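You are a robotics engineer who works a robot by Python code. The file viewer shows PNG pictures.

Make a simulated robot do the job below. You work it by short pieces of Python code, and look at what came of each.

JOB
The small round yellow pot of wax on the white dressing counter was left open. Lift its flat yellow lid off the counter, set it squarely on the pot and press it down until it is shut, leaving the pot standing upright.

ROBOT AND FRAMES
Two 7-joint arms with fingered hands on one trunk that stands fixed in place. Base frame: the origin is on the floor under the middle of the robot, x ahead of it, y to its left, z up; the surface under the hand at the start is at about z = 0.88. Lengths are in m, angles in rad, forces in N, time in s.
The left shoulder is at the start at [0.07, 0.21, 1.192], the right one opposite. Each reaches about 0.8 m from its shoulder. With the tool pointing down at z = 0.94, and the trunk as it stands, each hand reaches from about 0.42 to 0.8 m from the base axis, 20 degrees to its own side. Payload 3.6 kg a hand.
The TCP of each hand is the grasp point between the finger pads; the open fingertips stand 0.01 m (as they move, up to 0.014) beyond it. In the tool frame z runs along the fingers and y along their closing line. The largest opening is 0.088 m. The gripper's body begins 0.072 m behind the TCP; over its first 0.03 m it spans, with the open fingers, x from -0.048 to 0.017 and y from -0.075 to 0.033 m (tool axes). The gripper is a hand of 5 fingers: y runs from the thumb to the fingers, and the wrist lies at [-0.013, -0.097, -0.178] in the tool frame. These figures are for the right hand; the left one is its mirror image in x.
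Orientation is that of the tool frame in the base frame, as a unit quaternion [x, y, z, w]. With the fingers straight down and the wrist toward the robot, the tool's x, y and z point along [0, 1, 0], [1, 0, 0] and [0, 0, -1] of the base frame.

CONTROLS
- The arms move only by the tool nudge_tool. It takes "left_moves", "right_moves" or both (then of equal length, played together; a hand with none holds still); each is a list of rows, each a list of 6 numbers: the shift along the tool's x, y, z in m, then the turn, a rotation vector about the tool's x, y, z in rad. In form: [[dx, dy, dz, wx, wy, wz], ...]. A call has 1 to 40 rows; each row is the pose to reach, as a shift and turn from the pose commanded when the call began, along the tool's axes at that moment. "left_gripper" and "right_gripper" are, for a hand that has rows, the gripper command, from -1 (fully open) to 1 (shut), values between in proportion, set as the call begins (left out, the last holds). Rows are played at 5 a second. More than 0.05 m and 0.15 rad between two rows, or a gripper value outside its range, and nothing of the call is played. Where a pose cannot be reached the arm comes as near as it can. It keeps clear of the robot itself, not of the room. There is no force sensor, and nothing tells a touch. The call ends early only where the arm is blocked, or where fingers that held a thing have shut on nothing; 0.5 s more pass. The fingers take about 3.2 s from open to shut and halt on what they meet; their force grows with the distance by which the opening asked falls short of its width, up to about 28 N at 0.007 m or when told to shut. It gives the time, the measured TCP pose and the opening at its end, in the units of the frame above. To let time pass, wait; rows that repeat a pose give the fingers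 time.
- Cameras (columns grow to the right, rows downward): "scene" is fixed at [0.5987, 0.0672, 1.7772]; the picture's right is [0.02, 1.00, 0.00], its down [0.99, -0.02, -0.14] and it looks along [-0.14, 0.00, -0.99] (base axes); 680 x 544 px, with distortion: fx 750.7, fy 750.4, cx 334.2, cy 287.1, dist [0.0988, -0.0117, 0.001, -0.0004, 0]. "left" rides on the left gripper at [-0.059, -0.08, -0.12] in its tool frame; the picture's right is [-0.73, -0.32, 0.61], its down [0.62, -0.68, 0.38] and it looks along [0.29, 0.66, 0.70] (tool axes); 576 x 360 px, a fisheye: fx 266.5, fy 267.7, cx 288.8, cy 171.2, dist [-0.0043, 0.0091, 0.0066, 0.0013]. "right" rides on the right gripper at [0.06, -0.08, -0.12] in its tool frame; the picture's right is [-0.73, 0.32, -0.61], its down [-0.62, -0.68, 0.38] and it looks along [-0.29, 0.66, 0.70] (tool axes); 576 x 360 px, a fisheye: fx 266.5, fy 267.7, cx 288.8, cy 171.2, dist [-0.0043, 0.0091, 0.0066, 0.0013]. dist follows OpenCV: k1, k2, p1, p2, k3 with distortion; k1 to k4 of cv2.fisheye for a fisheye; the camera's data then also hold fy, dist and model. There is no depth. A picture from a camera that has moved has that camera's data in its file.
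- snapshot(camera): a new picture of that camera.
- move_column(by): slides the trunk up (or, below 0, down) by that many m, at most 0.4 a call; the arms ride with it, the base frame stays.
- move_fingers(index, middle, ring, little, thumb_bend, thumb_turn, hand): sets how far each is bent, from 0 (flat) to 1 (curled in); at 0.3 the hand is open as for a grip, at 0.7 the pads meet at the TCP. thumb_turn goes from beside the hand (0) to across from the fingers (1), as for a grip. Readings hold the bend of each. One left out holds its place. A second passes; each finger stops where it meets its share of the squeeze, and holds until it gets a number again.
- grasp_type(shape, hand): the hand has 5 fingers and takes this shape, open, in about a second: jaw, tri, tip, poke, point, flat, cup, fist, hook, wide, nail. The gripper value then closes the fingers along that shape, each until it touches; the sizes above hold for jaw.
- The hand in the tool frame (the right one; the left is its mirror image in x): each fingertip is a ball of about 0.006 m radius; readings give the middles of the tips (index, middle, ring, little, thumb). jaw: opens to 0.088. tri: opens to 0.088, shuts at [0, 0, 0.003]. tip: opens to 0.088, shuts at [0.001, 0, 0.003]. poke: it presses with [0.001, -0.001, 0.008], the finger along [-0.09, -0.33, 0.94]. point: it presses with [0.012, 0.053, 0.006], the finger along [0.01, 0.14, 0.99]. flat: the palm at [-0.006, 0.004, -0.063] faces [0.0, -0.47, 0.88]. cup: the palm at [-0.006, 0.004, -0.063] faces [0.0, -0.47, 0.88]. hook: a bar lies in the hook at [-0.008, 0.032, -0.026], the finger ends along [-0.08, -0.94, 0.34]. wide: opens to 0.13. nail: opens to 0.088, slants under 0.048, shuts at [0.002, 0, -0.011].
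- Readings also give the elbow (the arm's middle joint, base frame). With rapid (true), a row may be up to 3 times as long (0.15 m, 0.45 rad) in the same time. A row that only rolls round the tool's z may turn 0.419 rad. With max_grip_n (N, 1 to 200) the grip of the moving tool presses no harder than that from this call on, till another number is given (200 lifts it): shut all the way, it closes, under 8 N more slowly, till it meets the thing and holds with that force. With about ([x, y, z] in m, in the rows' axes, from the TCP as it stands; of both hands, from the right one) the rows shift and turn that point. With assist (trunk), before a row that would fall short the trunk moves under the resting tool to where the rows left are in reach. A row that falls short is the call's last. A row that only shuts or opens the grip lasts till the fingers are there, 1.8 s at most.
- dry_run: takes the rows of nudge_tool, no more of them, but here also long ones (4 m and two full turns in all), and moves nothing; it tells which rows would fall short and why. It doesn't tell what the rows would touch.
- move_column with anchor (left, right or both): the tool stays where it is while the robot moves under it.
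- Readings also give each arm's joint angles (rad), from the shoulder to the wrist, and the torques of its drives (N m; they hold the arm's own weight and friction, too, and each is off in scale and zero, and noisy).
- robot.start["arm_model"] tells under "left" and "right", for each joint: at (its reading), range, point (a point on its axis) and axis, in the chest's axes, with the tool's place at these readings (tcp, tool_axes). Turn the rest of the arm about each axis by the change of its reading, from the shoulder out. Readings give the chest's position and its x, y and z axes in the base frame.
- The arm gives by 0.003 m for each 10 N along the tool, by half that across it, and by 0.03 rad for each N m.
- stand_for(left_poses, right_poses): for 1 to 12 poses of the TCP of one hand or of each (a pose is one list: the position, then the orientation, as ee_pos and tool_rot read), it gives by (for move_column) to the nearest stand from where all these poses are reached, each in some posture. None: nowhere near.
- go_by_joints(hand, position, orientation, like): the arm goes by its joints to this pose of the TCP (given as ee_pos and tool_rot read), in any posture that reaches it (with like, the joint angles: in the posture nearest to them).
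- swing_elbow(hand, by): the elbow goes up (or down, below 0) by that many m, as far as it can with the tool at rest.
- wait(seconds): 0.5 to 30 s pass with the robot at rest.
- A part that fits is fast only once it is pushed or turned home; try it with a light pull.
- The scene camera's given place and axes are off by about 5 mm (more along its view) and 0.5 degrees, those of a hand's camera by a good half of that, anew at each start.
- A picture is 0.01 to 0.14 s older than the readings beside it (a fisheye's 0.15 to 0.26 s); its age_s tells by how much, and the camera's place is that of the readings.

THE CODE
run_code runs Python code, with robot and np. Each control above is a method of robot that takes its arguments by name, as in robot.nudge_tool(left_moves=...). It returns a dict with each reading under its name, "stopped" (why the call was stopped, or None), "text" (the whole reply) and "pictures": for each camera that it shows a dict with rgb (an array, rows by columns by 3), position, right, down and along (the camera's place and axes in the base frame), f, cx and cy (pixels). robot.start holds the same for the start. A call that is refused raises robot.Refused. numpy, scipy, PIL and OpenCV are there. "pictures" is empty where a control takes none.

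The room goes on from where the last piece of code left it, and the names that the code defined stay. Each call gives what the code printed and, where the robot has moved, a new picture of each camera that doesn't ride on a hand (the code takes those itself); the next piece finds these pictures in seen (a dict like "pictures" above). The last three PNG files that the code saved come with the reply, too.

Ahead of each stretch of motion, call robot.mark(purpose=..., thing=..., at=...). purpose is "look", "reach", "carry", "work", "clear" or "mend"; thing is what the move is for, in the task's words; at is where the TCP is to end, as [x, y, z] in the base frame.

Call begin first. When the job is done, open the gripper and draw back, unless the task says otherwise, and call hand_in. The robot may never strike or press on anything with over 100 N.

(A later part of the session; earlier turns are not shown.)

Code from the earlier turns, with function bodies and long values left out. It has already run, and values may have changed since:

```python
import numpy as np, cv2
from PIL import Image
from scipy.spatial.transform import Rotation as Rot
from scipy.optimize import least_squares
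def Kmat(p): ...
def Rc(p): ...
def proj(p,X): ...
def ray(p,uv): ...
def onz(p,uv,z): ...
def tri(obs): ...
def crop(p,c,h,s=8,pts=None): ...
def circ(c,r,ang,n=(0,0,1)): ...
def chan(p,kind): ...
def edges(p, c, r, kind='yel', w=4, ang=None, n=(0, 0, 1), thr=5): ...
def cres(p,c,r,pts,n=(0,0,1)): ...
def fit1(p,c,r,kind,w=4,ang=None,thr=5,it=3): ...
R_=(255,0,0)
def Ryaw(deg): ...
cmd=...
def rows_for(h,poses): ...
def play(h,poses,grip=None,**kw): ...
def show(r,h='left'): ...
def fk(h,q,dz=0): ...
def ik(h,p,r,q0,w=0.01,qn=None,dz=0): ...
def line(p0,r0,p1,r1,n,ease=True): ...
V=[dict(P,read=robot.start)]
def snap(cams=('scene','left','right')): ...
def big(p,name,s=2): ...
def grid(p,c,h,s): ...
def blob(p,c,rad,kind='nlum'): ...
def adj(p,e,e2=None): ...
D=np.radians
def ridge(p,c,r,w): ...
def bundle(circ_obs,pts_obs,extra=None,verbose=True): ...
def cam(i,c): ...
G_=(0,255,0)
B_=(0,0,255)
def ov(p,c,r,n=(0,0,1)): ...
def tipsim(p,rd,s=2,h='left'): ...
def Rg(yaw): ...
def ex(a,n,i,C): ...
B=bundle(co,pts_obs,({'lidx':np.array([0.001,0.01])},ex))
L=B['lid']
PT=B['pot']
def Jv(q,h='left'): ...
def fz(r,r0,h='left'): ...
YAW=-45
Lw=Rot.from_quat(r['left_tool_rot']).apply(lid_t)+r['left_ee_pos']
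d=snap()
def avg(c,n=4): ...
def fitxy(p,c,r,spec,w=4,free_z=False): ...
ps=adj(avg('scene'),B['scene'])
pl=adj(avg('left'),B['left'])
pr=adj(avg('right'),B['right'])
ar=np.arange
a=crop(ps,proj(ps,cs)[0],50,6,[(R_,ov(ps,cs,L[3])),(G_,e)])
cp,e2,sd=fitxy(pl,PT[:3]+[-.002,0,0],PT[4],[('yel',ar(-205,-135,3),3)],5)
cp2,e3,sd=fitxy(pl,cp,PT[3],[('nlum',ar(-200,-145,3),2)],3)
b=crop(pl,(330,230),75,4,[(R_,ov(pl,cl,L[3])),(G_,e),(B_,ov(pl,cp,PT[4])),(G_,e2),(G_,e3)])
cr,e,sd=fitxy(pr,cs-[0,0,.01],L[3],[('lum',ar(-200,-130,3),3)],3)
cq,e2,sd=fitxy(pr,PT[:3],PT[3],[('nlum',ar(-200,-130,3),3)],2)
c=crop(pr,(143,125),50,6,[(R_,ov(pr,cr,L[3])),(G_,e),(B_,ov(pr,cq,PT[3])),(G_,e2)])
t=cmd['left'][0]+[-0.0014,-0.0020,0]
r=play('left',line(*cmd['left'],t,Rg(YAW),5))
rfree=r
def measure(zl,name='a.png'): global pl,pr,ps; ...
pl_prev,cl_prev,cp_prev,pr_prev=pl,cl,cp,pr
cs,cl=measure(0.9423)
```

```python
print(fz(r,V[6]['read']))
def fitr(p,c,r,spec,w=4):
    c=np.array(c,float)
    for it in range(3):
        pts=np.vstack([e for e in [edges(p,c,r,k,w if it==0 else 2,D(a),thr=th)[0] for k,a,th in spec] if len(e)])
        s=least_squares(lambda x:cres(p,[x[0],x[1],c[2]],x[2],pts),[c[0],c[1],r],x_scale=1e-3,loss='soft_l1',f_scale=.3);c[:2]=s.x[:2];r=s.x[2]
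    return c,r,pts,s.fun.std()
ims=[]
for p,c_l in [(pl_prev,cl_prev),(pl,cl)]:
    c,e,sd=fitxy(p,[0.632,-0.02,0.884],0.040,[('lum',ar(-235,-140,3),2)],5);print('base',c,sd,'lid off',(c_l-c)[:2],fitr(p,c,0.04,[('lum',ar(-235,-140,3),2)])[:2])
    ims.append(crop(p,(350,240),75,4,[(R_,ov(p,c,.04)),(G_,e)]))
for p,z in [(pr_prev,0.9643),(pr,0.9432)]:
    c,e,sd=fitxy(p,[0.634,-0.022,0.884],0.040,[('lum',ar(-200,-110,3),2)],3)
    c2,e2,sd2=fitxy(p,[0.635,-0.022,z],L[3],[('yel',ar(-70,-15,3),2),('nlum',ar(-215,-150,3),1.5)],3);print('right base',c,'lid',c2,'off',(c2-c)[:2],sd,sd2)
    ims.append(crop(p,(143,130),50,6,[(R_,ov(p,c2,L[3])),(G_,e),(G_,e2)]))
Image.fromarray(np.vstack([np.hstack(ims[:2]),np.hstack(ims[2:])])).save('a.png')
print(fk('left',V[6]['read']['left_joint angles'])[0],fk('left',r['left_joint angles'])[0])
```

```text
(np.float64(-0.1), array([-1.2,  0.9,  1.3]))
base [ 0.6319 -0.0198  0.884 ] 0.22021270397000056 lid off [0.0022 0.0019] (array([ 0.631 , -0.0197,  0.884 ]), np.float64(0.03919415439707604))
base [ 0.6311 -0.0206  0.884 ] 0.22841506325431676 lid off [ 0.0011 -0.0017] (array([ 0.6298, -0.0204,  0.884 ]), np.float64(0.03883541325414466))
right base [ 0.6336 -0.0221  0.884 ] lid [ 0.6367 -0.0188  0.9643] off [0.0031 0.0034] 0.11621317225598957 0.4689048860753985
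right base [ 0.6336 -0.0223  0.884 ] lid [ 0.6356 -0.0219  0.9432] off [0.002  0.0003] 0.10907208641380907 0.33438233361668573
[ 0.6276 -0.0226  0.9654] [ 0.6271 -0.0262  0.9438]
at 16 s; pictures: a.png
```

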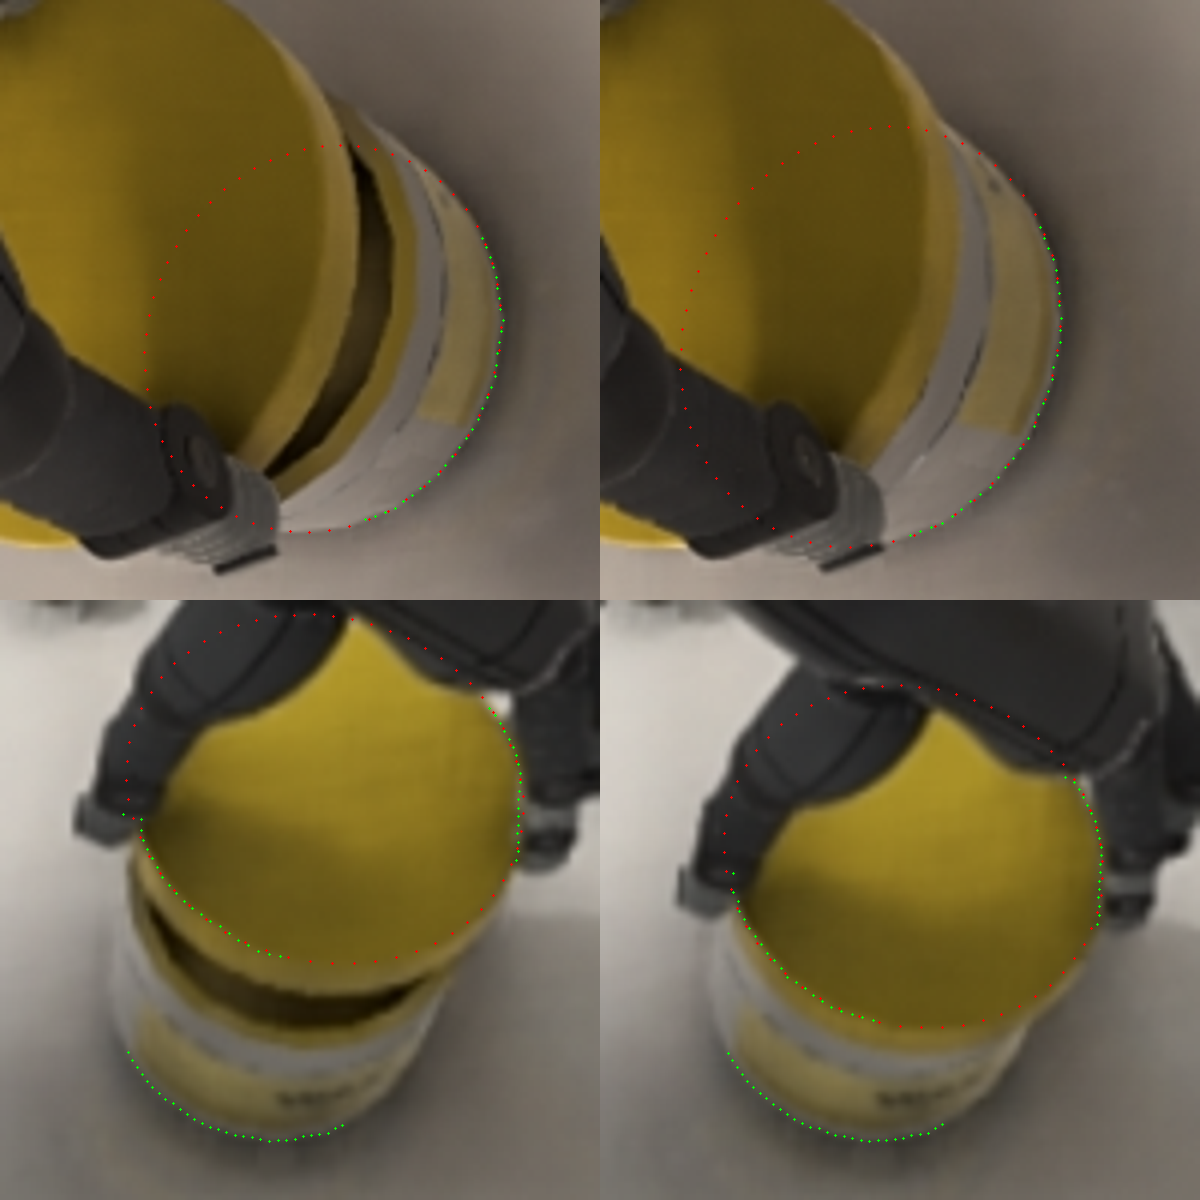

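```python
t=cmd['left'][0]+[-0.0003,0.0014,0]
r=play('left',[(np.r_[t[:2],z],Rg(YAW)) for z in (0.939,0.937,0.9345,0.932)])
print(fz(r,rfree))
def measure2(zl):
    cs,cl=measure(zl)
    c,e,sd=fitxy(pl,[0.632,-0.02,0.884],0.040,[('lum',ar(-235,-140,3),2)],5);print('left base',c,sd,'lid off',(cl-c)[:2])
    c,e,sd=fitxy(pr,[0.634,-0.022,0.884],0.040,[('lum',ar(-200,-110,3),2)],3)
    c2,e2,sd2=fitxy(pr,[0.635,-0.022,cl[2]],L[3],[('yel',ar(-70,-15,3),2),('nlum',ar(-215,-150,3),1.5)],3);print('right base',c,'lid',c2,'off',(c2-c)[:2],sd,sd2)
    return cs,cl
cs,cl=measure2(0.935)
```

```text
stopped None t 17.4
  ee_pos [0.63, -0.0262, 0.9323]
  tool_rot [0.923, 0.384, 0.005, 0.006]
  grip_width 0.0789
  bend [0.35, 0.32, 0.35, 0.39, 0.36, 0.98]
  fingertips [[-0.0043, 0.0453, 0.0031], [0.0089, 0.0471, 0.0037], [0.0231, 0.0443, -0.0002], [0.036, 0.0407, -0.0128], [0.0004, -0.0461, 0.0015]]
  joint angles [1.281, 0.276, -1.354, 1.216, 1.166, -0.941, 0.15]
  joint torques [15.26, -1.51, 5.05, 1.28, -0.24, 0.45, 0.0]
  elbow [0.36, 0.2663, 1.1098]
  chest [0.0042, -0.0001, 1.1928]
(np.float64(-0.1), array([ 0.3,  0.1, -0.3]))
scene lid [ 0.6358 -0.0207  0.935 ] off [0.0005 0.0009] 0.19379030849800477
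left lid [ 0.6328 -0.0209  0.9345] 0.43542913063279093 in cam [-0.0009  0.0314  0.1502]
left base [ 0.6313 -0.021   0.884 ] 0.2581522068182793 lid off [0.0016 0.0002]
right base [ 0.6337 -0.0222  0.884 ] lid [ 0.636  -0.0199  0.9345] off [0.0023 0.0023] 0.11456265571016913 0.41138373343460616
at 17 s; pictures: scene, a.png
```

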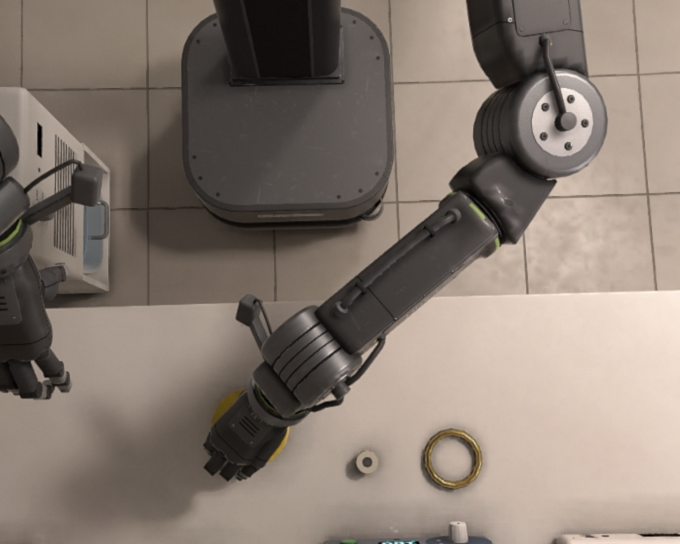

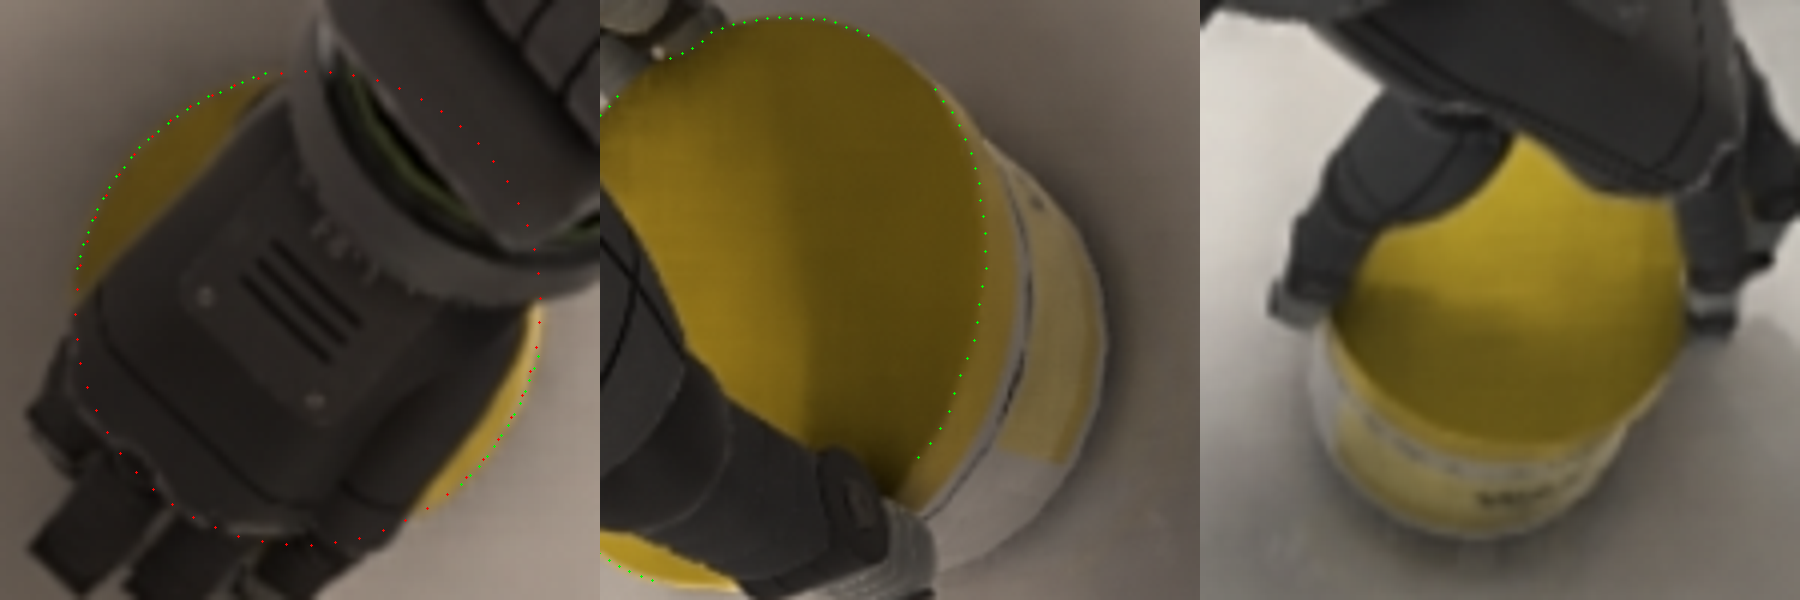

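```python
rfree=r
t=cmd['left'][0]+[-0.0005,-0.0003,0]
robot.mark(purpose='work',thing='flat yellow lid',at=[float(t[0]),float(t[1]),0.927])
r=play('left',[(np.r_[t[:2],z],Rg(YAW)) for z in (0.9305,0.9285,0.9265)])
print(fz(r,rfree))
cs,cl=measure2(0.931)
```

```text
stopped None t 18.6
  ee_pos [0.6291, -0.027, 0.9286]
  tool_rot [0.923, 0.384, 0.005, 0.007]
  grip_width 0.0778
  bend [0.35, 0.32, 0.35, 0.39, 0.36, 0.98]
  fingertips [[-0.0043, 0.0453, 0.0031], [0.0089, 0.0471, 0.0037], [0.0232, 0.0454, 0.0002], [0.036, 0.0407, -0.0128], [0.0004, -0.0461, 0.0015]]
  joint angles [1.276, 0.274, -1.356, 1.215, 1.157, -0.934, 0.154]
  joint torques [11.54, -1.32, 2.78, 1.52, 0.14, -0.11, 0.11]
  elbow [0.3613, 0.2654, 1.1114]
  chest [0.004, -0.0005, 1.1913]
(np.float64(5.8), array([1.8, 1. , 5.5]))
scene lid [ 0.635  -0.0218  0.931 ] off [-0.0003 -0.0003] 0.2229636250384242
left lid [ 0.6319 -0.0222  0.9318] 0.45855411779135197 in cam [-0.0021  0.0316  0.15  ]
left base [ 0.6314 -0.0218  0.884 ] 0.22897695980362268 lid off [ 0.0005 -0.0004]
right base [ 0.6343 -0.0222  0.884 ] lid [ 0.6356 -0.0201  0.9318] off [0.0013 0.002 ] 0.13974846412568317 0.407094844559287
at 19 s; pictures: scene, a.png
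```

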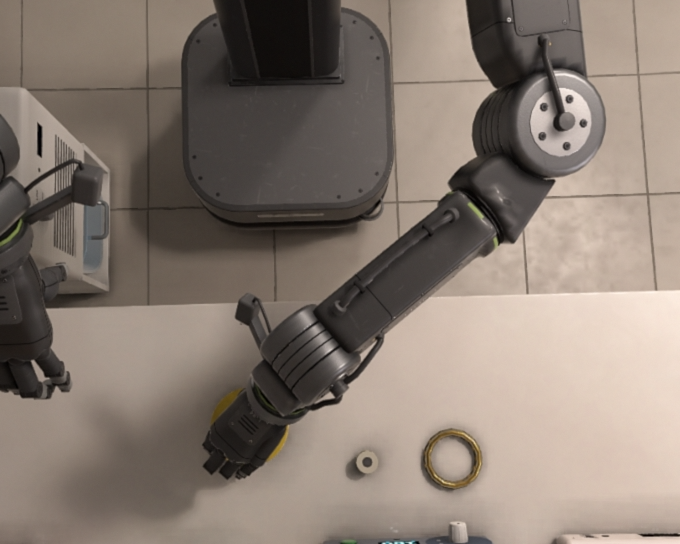

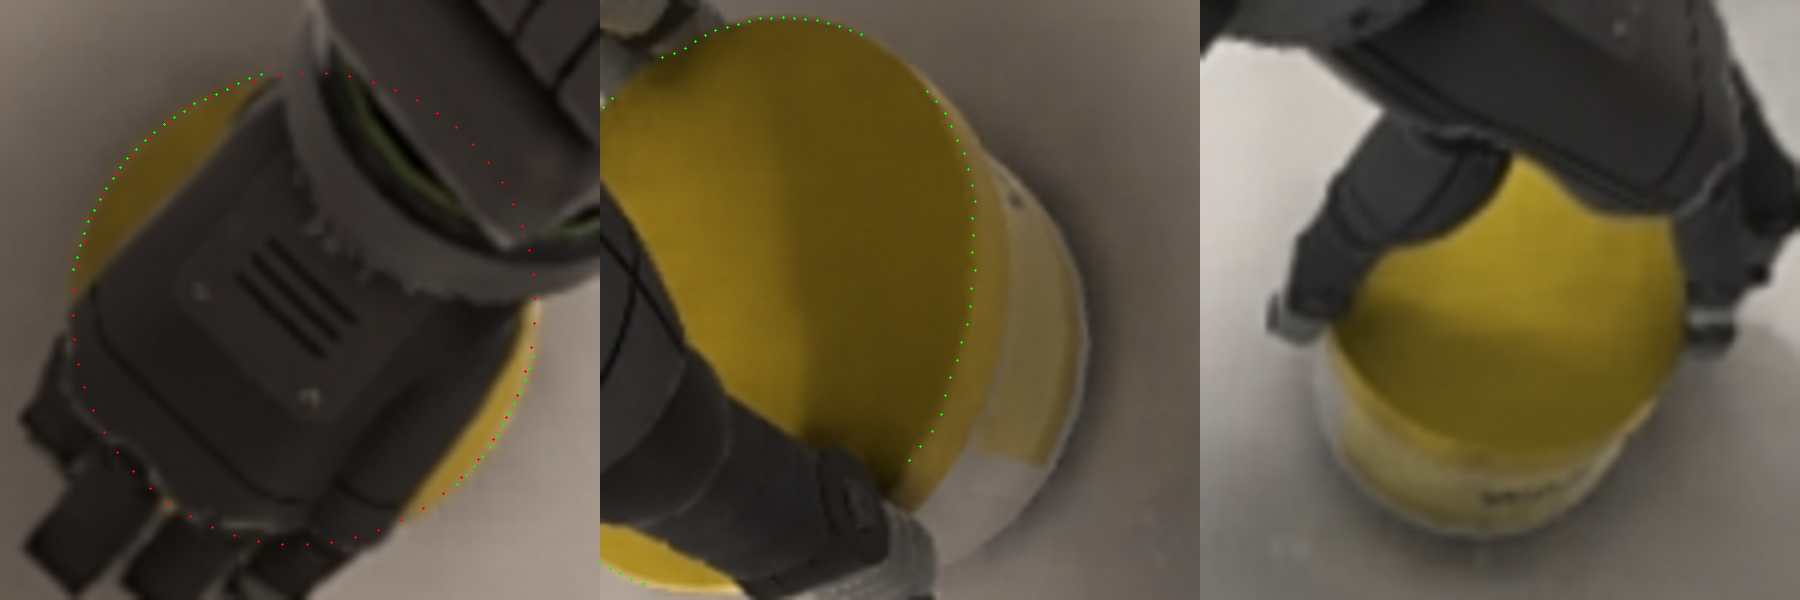

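```python
pl6,pr6=pl,pr
r=play('left',[(np.r_[t[:2],z],Rg(YAW)) for z in (0.9262,0.925,0.9235,0.922,0.9205)],grip=-0.12,max_grip_n=28)
print(fz(r,rfree))
cs,cl=measure2(0.931)
Image.fromarray(np.hstack([grid(pr6,(143,135),45,9),grid(pr,(143,135),45,9)])).save('b.png')
```

```text
stopped None t 20.2
  ee_pos [0.6285, -0.0257, 0.9279]
  tool_rot [0.923, 0.384, 0.004, 0.008]
  grip_width 0.0788
  bend [0.35, 0.33, 0.35, 0.39, 0.36, 0.98]
  fingertips [[-0.0043, 0.0453, 0.0031], [0.0104, 0.0471, 0.0027], [0.0235, 0.0442, 0.0017], [0.036, 0.0407, -0.0128], [0.0002, -0.0439, 0.0022]]
  joint angles [1.271, 0.271, -1.353, 1.201, 1.164, -0.929, 0.141]
  joint torques [7.3, -1.33, 0.32, -0.13, 0.0, -0.86, -0.06]
  elbow [0.3588, 0.2655, 1.1108]
  chest [0.0012, -0.0005, 1.1925]
(np.float64(13.3), array([ 0.9,  1. , 13.5]))
scene lid [ 0.6352 -0.0213  0.931 ] off [-0.      0.0002] 0.19271547290245608
left lid [ 0.633  -0.0222  0.9322] 0.43134199565256565 in cam [-0.0025  0.0309  0.1495]
left base [ 0.6329 -0.0221  0.884 ] 0.22487063396026233 lid off [ 0.0002 -0.    ]
right base [ 0.6346 -0.022   0.884 ] lid [ 0.6354 -0.019   0.9322] off [0.0007 0.0031] 0.14366664950718006 0.5419938594663591
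at 20 s; pictures: scene, a.png, b.png
```

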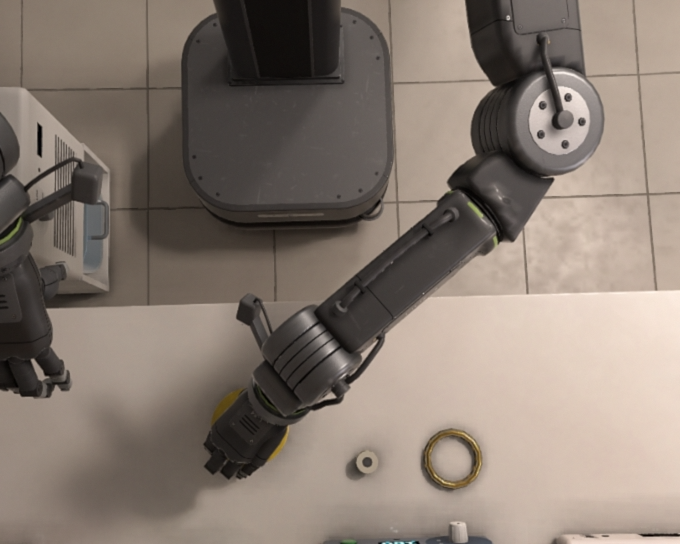

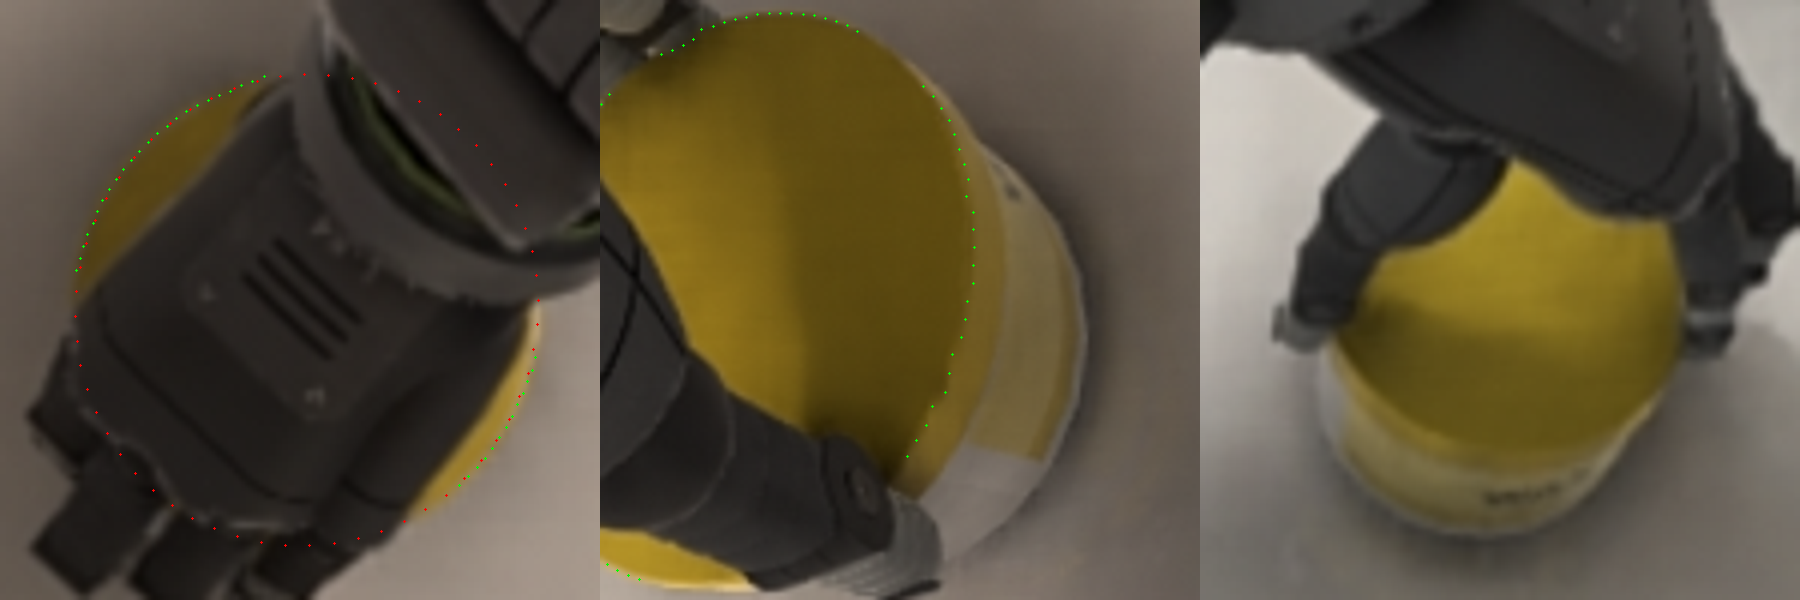

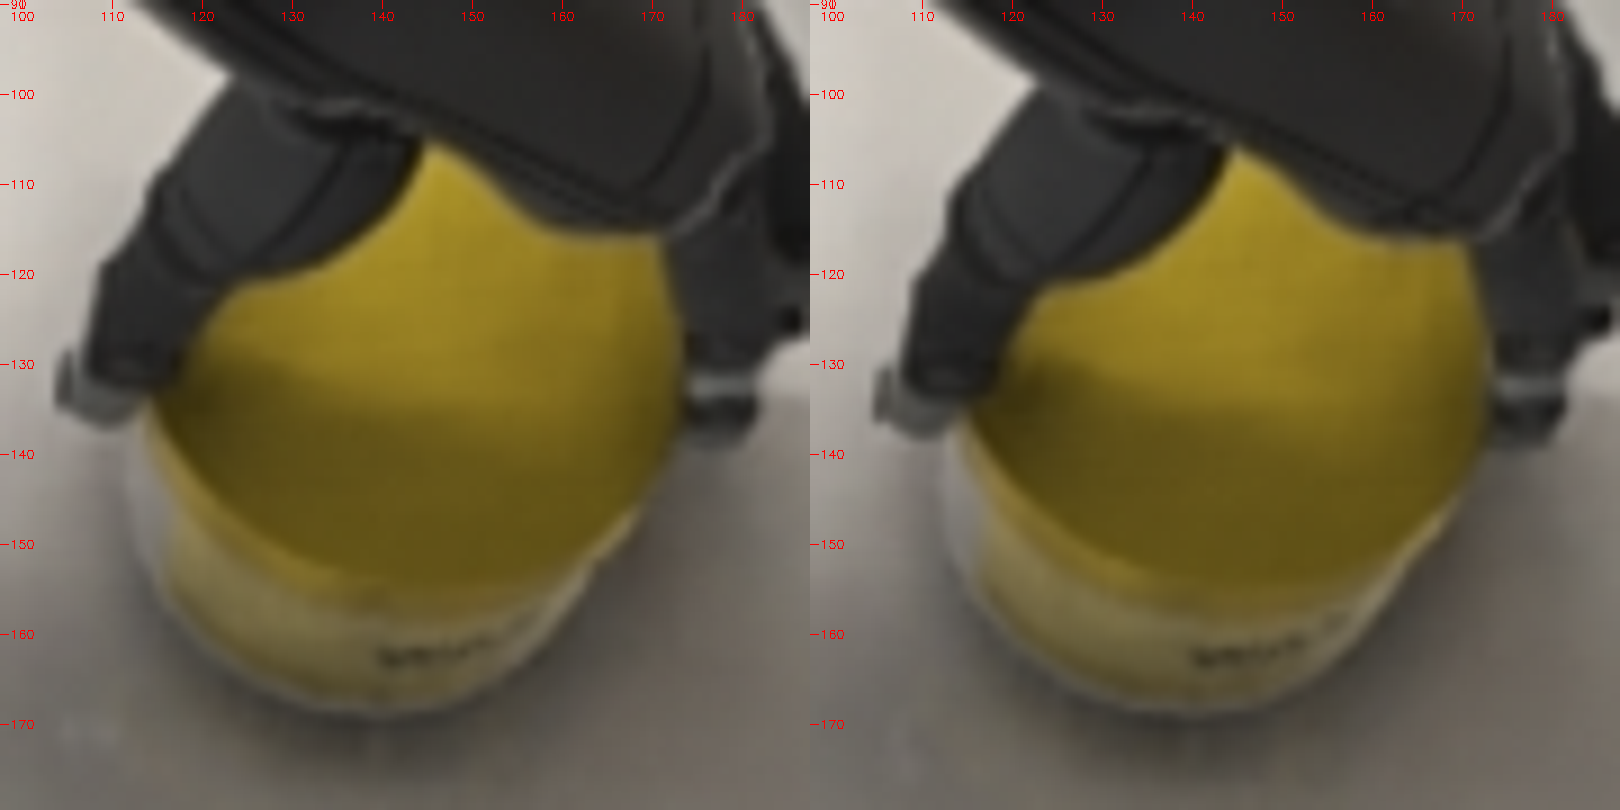

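```python
pl7,pr7=pl,pr
r=play('left',[(np.r_[t[:2],z],Rg(YAW)) for z in (0.919,0.917,0.915)])
print(fz(r,rfree))
cs,cl=measure2(0.931)
Image.fromarray(np.hstack([grid(pr7,(143,135),45,9),grid(pr,(143,135),45,9)])).save('b.png')
```

```text
stopped None t 21.5
  ee_pos [0.6279, -0.0264, 0.9259]
  tool_rot [0.923, 0.384, 0.005, 0.009]
  grip_width 0.0784
  bend [0.35, 0.32, 0.35, 0.39, 0.37, 0.98]
  fingertips [[-0.006, 0.044, 0.0034], [0.0104, 0.0471, 0.0027], [0.0235, 0.0452, -0.0005], [0.036, 0.0407, -0.0128], [0.0002, -0.0439, 0.0022]]
  joint angles [1.264, 0.265, -1.353, 1.196, 1.159, -0.922, 0.14]
  joint torques [5.05, -0.26, -1.05, -0.41, -0.24, -0.96, -0.03]
  elbow [0.364, 0.2657, 1.1062]
  chest [0.0007, -0.0001, 1.1931]
(np.float64(15.9), array([-1.3,  1.8, 18.1]))
scene lid [ 0.6354 -0.0216  0.931 ] off [0.0001 0.    ] 0.18898428062176245
left lid [ 0.6326 -0.0207  0.9325] 0.4997250648259655 in cam [-0.005   0.0302  0.148 ]
left base [ 0.6325 -0.0208  0.884 ] 0.18197214116434465 lid off [0.0001 0.    ]
right base [ 0.6336 -0.0221  0.884 ] lid [ 0.6342 -0.0186  0.9325] off [0.0005 0.0035] 0.15074337535090138 0.6662235986134164
at 22 s; pictures: scene, a.png, b.png
```

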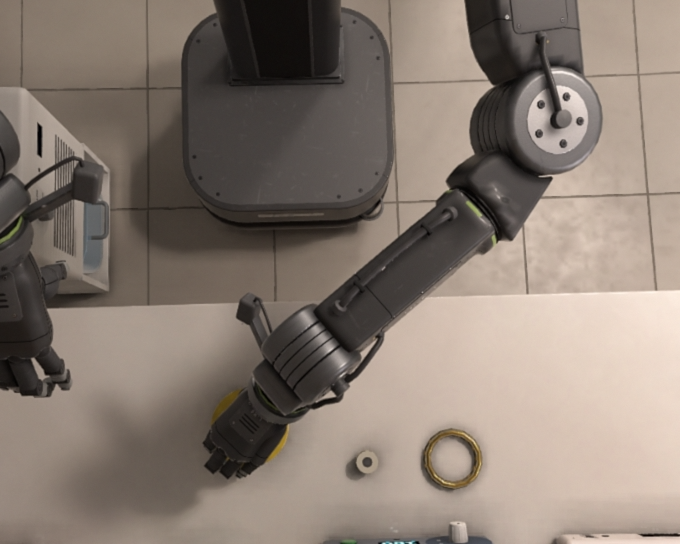

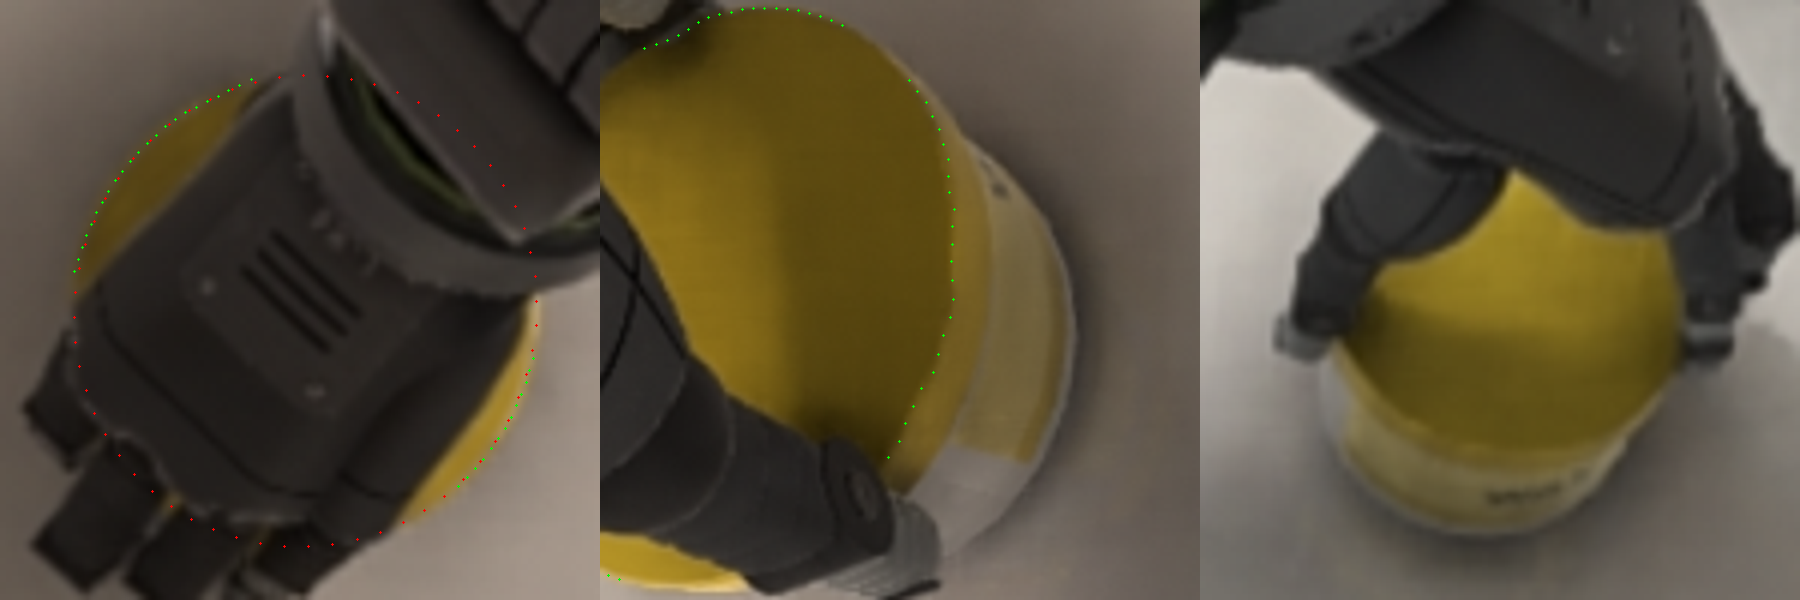

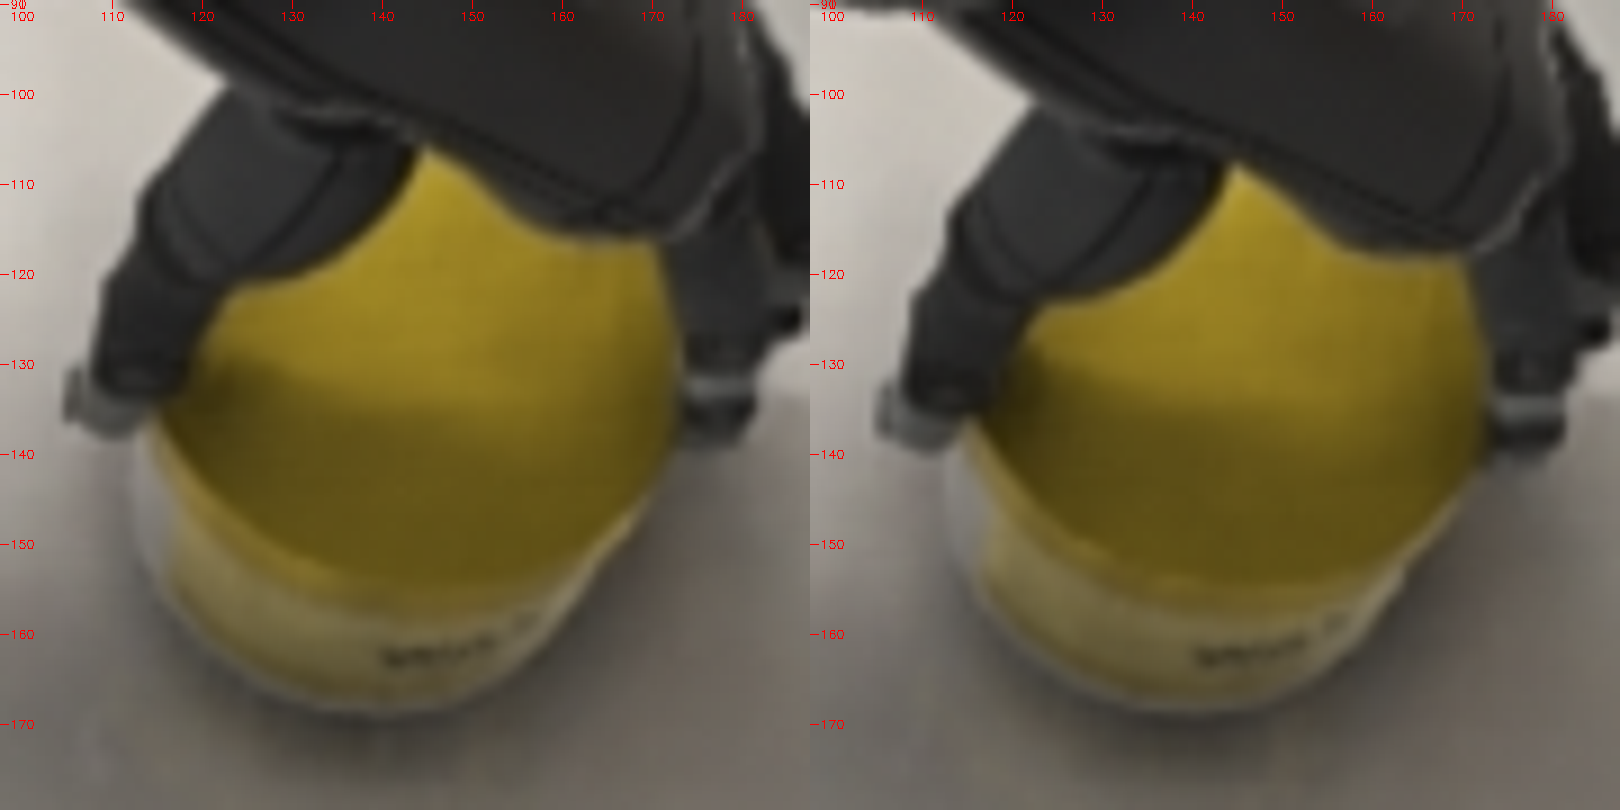

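```python
pl8,pr8=pl,pr
r=play('left',[(np.r_[t[:2],z],Rg(YAW)) for z in (0.918,0.922,0.926,0.9285,0.9305)])
print(fz(r,rfree))
cs,cl=measure2(0.936)
Image.fromarray(np.vstack([np.hstack([grid(pr8,(143,135),45,8),grid(pr,(143,135),45,8)]),np.hstack([grid(pl8,(345,235),72,5),grid(pl,(345,235),72,5)])])).save('b.png')
```

```text
stopped None t 23.1
  ee_pos [0.6295, -0.0265, 0.9309]
  tool_rot [0.924, 0.383, 0.002, 0.006]
  grip_width 0.0788
  bend [0.35, 0.32, 0.35, 0.39, 0.37, 0.98]
  fingertips [[-0.006, 0.044, 0.0034], [0.0107, 0.0476, 0.0029], [0.0236, 0.0448, 0.0003], [0.036, 0.0407, -0.0128], [-0.0003, -0.0455, 0.0032]]
  joint angles [1.272, 0.274, -1.347, 1.218, 1.161, -0.942, 0.15]
  joint torques [16.72, -0.71, 5.78, 1.87, -0.29, 0.45, 0.08]
  elbow [0.3626, 0.2663, 1.1117]
  chest [0.0049, -0.0009, 1.1929]
(np.float64(-1.3), array([ 1. , -1.5, -3.2]))
scene lid [ 0.6361 -0.0216  0.936 ] off [ 0.0008 -0.    ] 0.25691778403314164
left lid [ 0.6328 -0.022   0.9352] 0.468496945071768 in cam [-0.0037  0.0305  0.1501]
left base [ 0.6331 -0.0227  0.884 ] 0.2030842786660707 lid off [-0.0003  0.0007]
right base [ 0.6355 -0.0227  0.884 ] lid [ 0.6356 -0.0192  0.9352] off [0.0001 0.0035] 0.15965130991918886 0.4954050581355794
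at 23 s; pictures: scene, a.png, b.png
```

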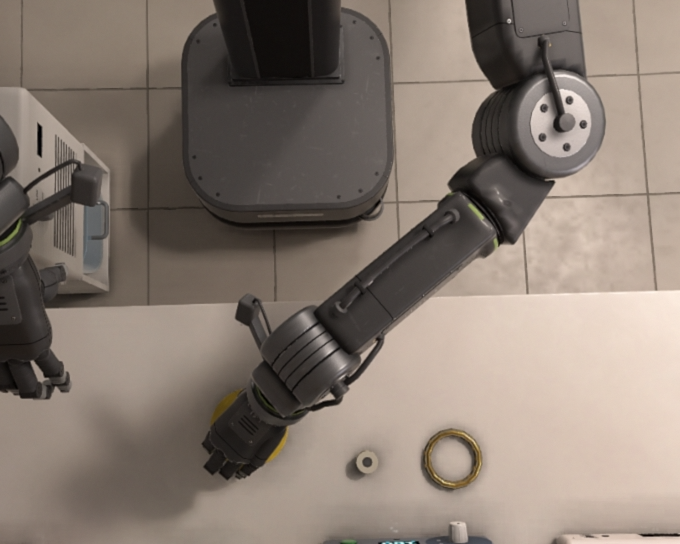

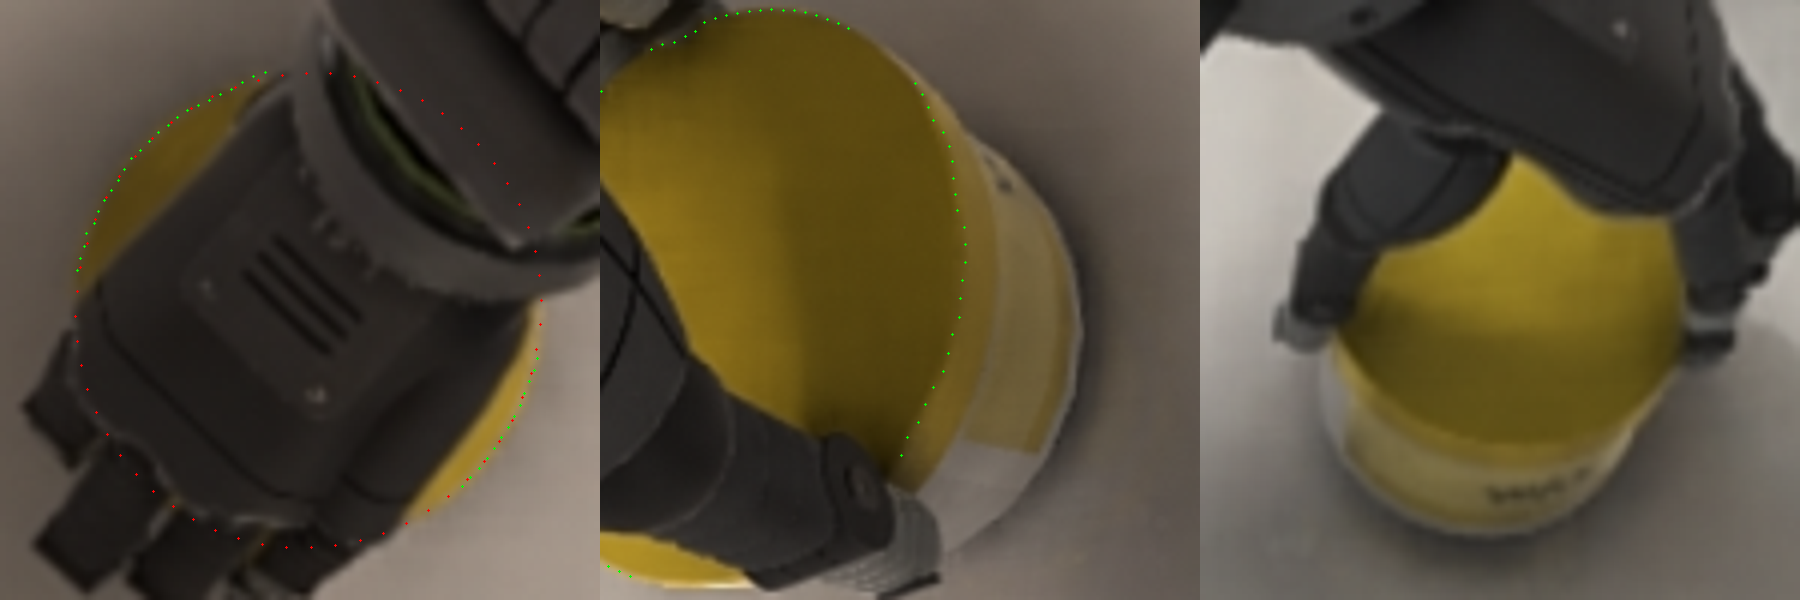

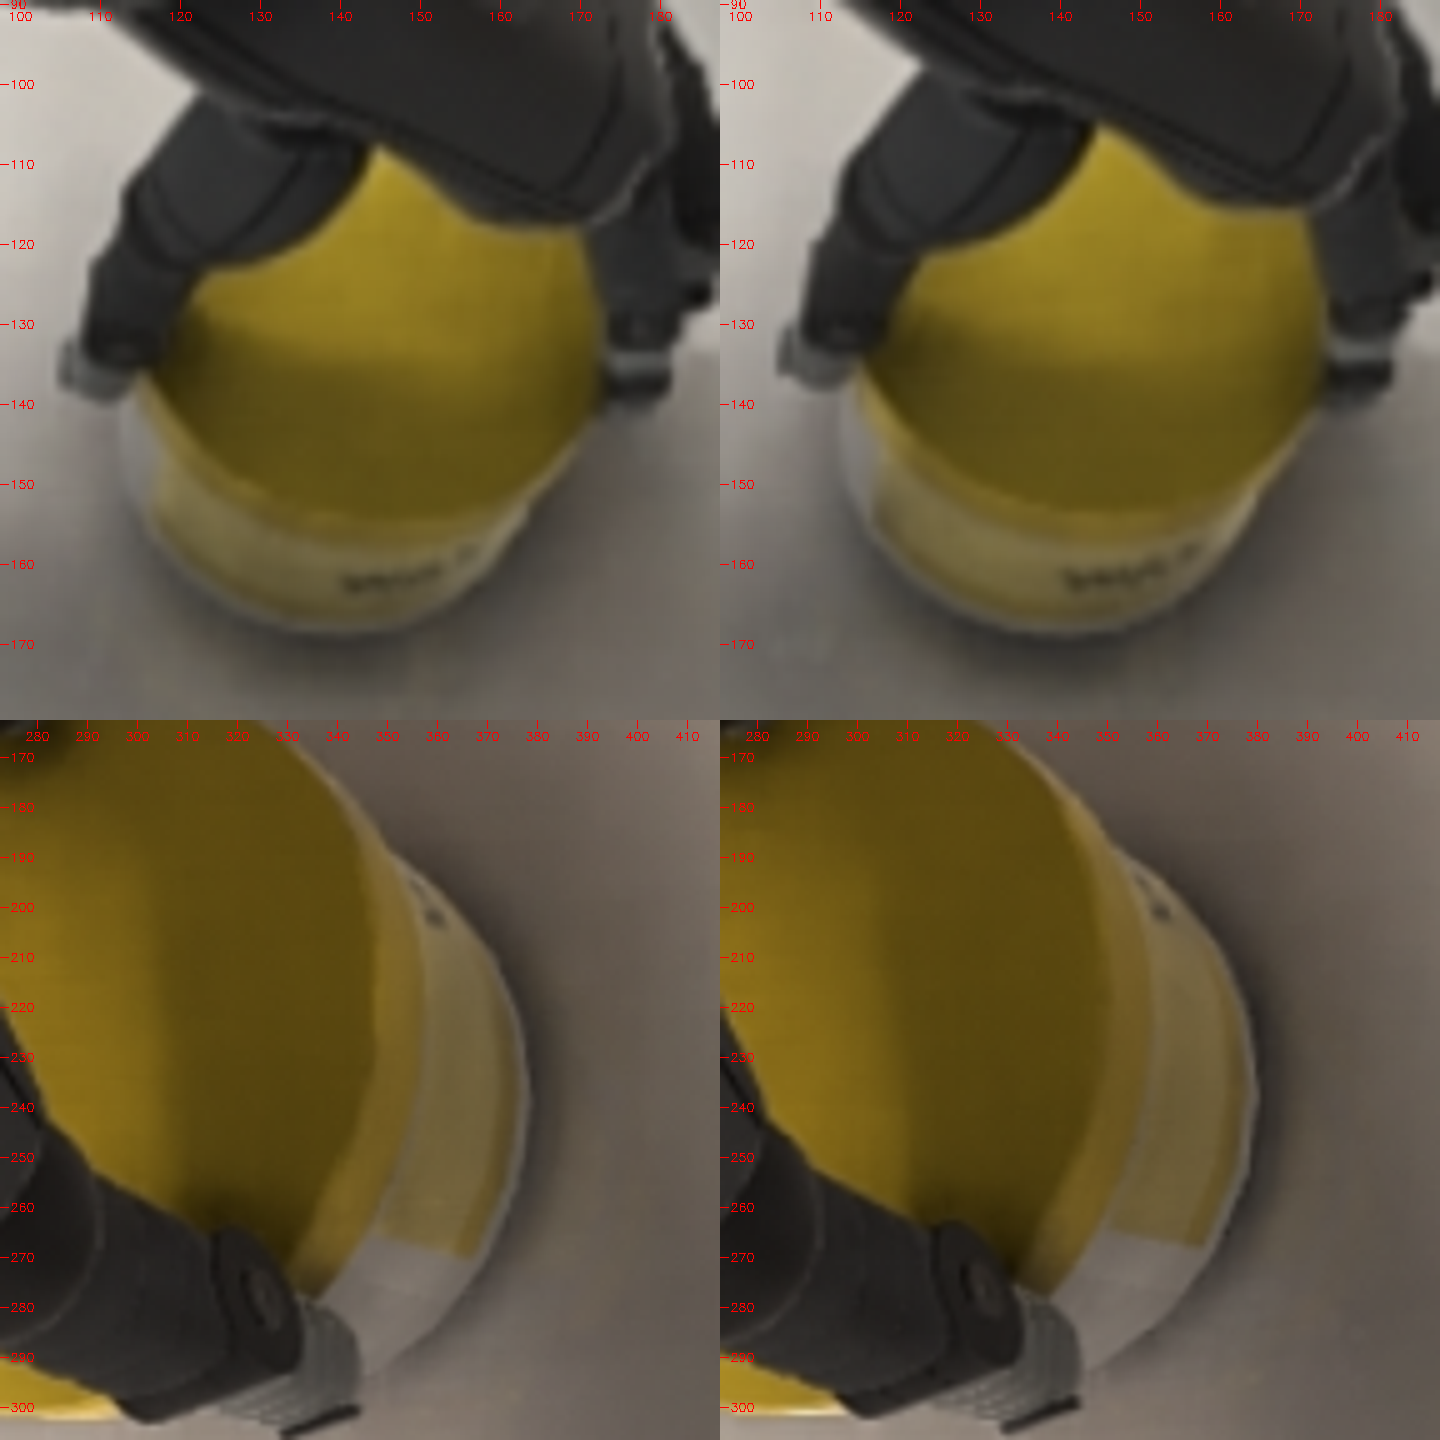

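```python
pl9,pr9=pl,pr
r=play('left',[(np.r_[t[:2],z],Rg(YAW)) for z in (0.9325,0.935,0.9365)])
print(fz(r,rfree))
cs,cl=measure2(0.941)
Image.fromarray(np.vstack([np.hstack([grid(pr9,(143,135),45,8),grid(pr,(143,135),45,8)]),np.hstack([grid(pl9,(345,235),72,5),grid(pl,(345,235),72,5)])])).save('b.png')
```

```text
stopped None t 24.1
  ee_pos [0.6291, -0.0265, 0.9365]
  tool_rot [0.924, 0.383, 0.002, 0.006]
  grip_width 0.0788
  bend [0.35, 0.32, 0.34, 0.39, 0.37, 0.98]
  fingertips [[-0.0055, 0.044, 0.0024], [0.0107, 0.0476, 0.0029], [0.0244, 0.0453, 0.0004], [0.036, 0.0407, -0.0128], [0.0006, -0.0442, 0.0032]]
  joint angles [1.283, 0.278, -1.34, 1.223, 1.166, -0.955, 0.152]
  joint torques [17.13, -1.67, 5.73, 1.28, -0.19, 0.44, 0.04]
  elbow [0.3631, 0.2682, 1.1096]
  chest [0.0049, -0.0008, 1.1929]
(np.float64(-1.4), array([ 1.3, -1.3, -3.2]))
scene lid [ 0.6365 -0.0217  0.941 ] off [ 0.0012 -0.0002] 0.26912225206570917
left lid [ 0.6348 -0.0216  0.9408] 0.5260401466680702 in cam [-0.0039  0.0302  0.1508]
left base [ 0.6368 -0.0227  0.884 ] 0.28623746085501467 lid off [-0.002   0.0011]
right base [ 0.6379 -0.0211  0.884 ] lid [ 0.6357 -0.0179  0.9408] off [-0.0022  0.0032] 0.1955169278306421 0.5503884679189195
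at 24 s; pictures: scene, a.png, b.png
```

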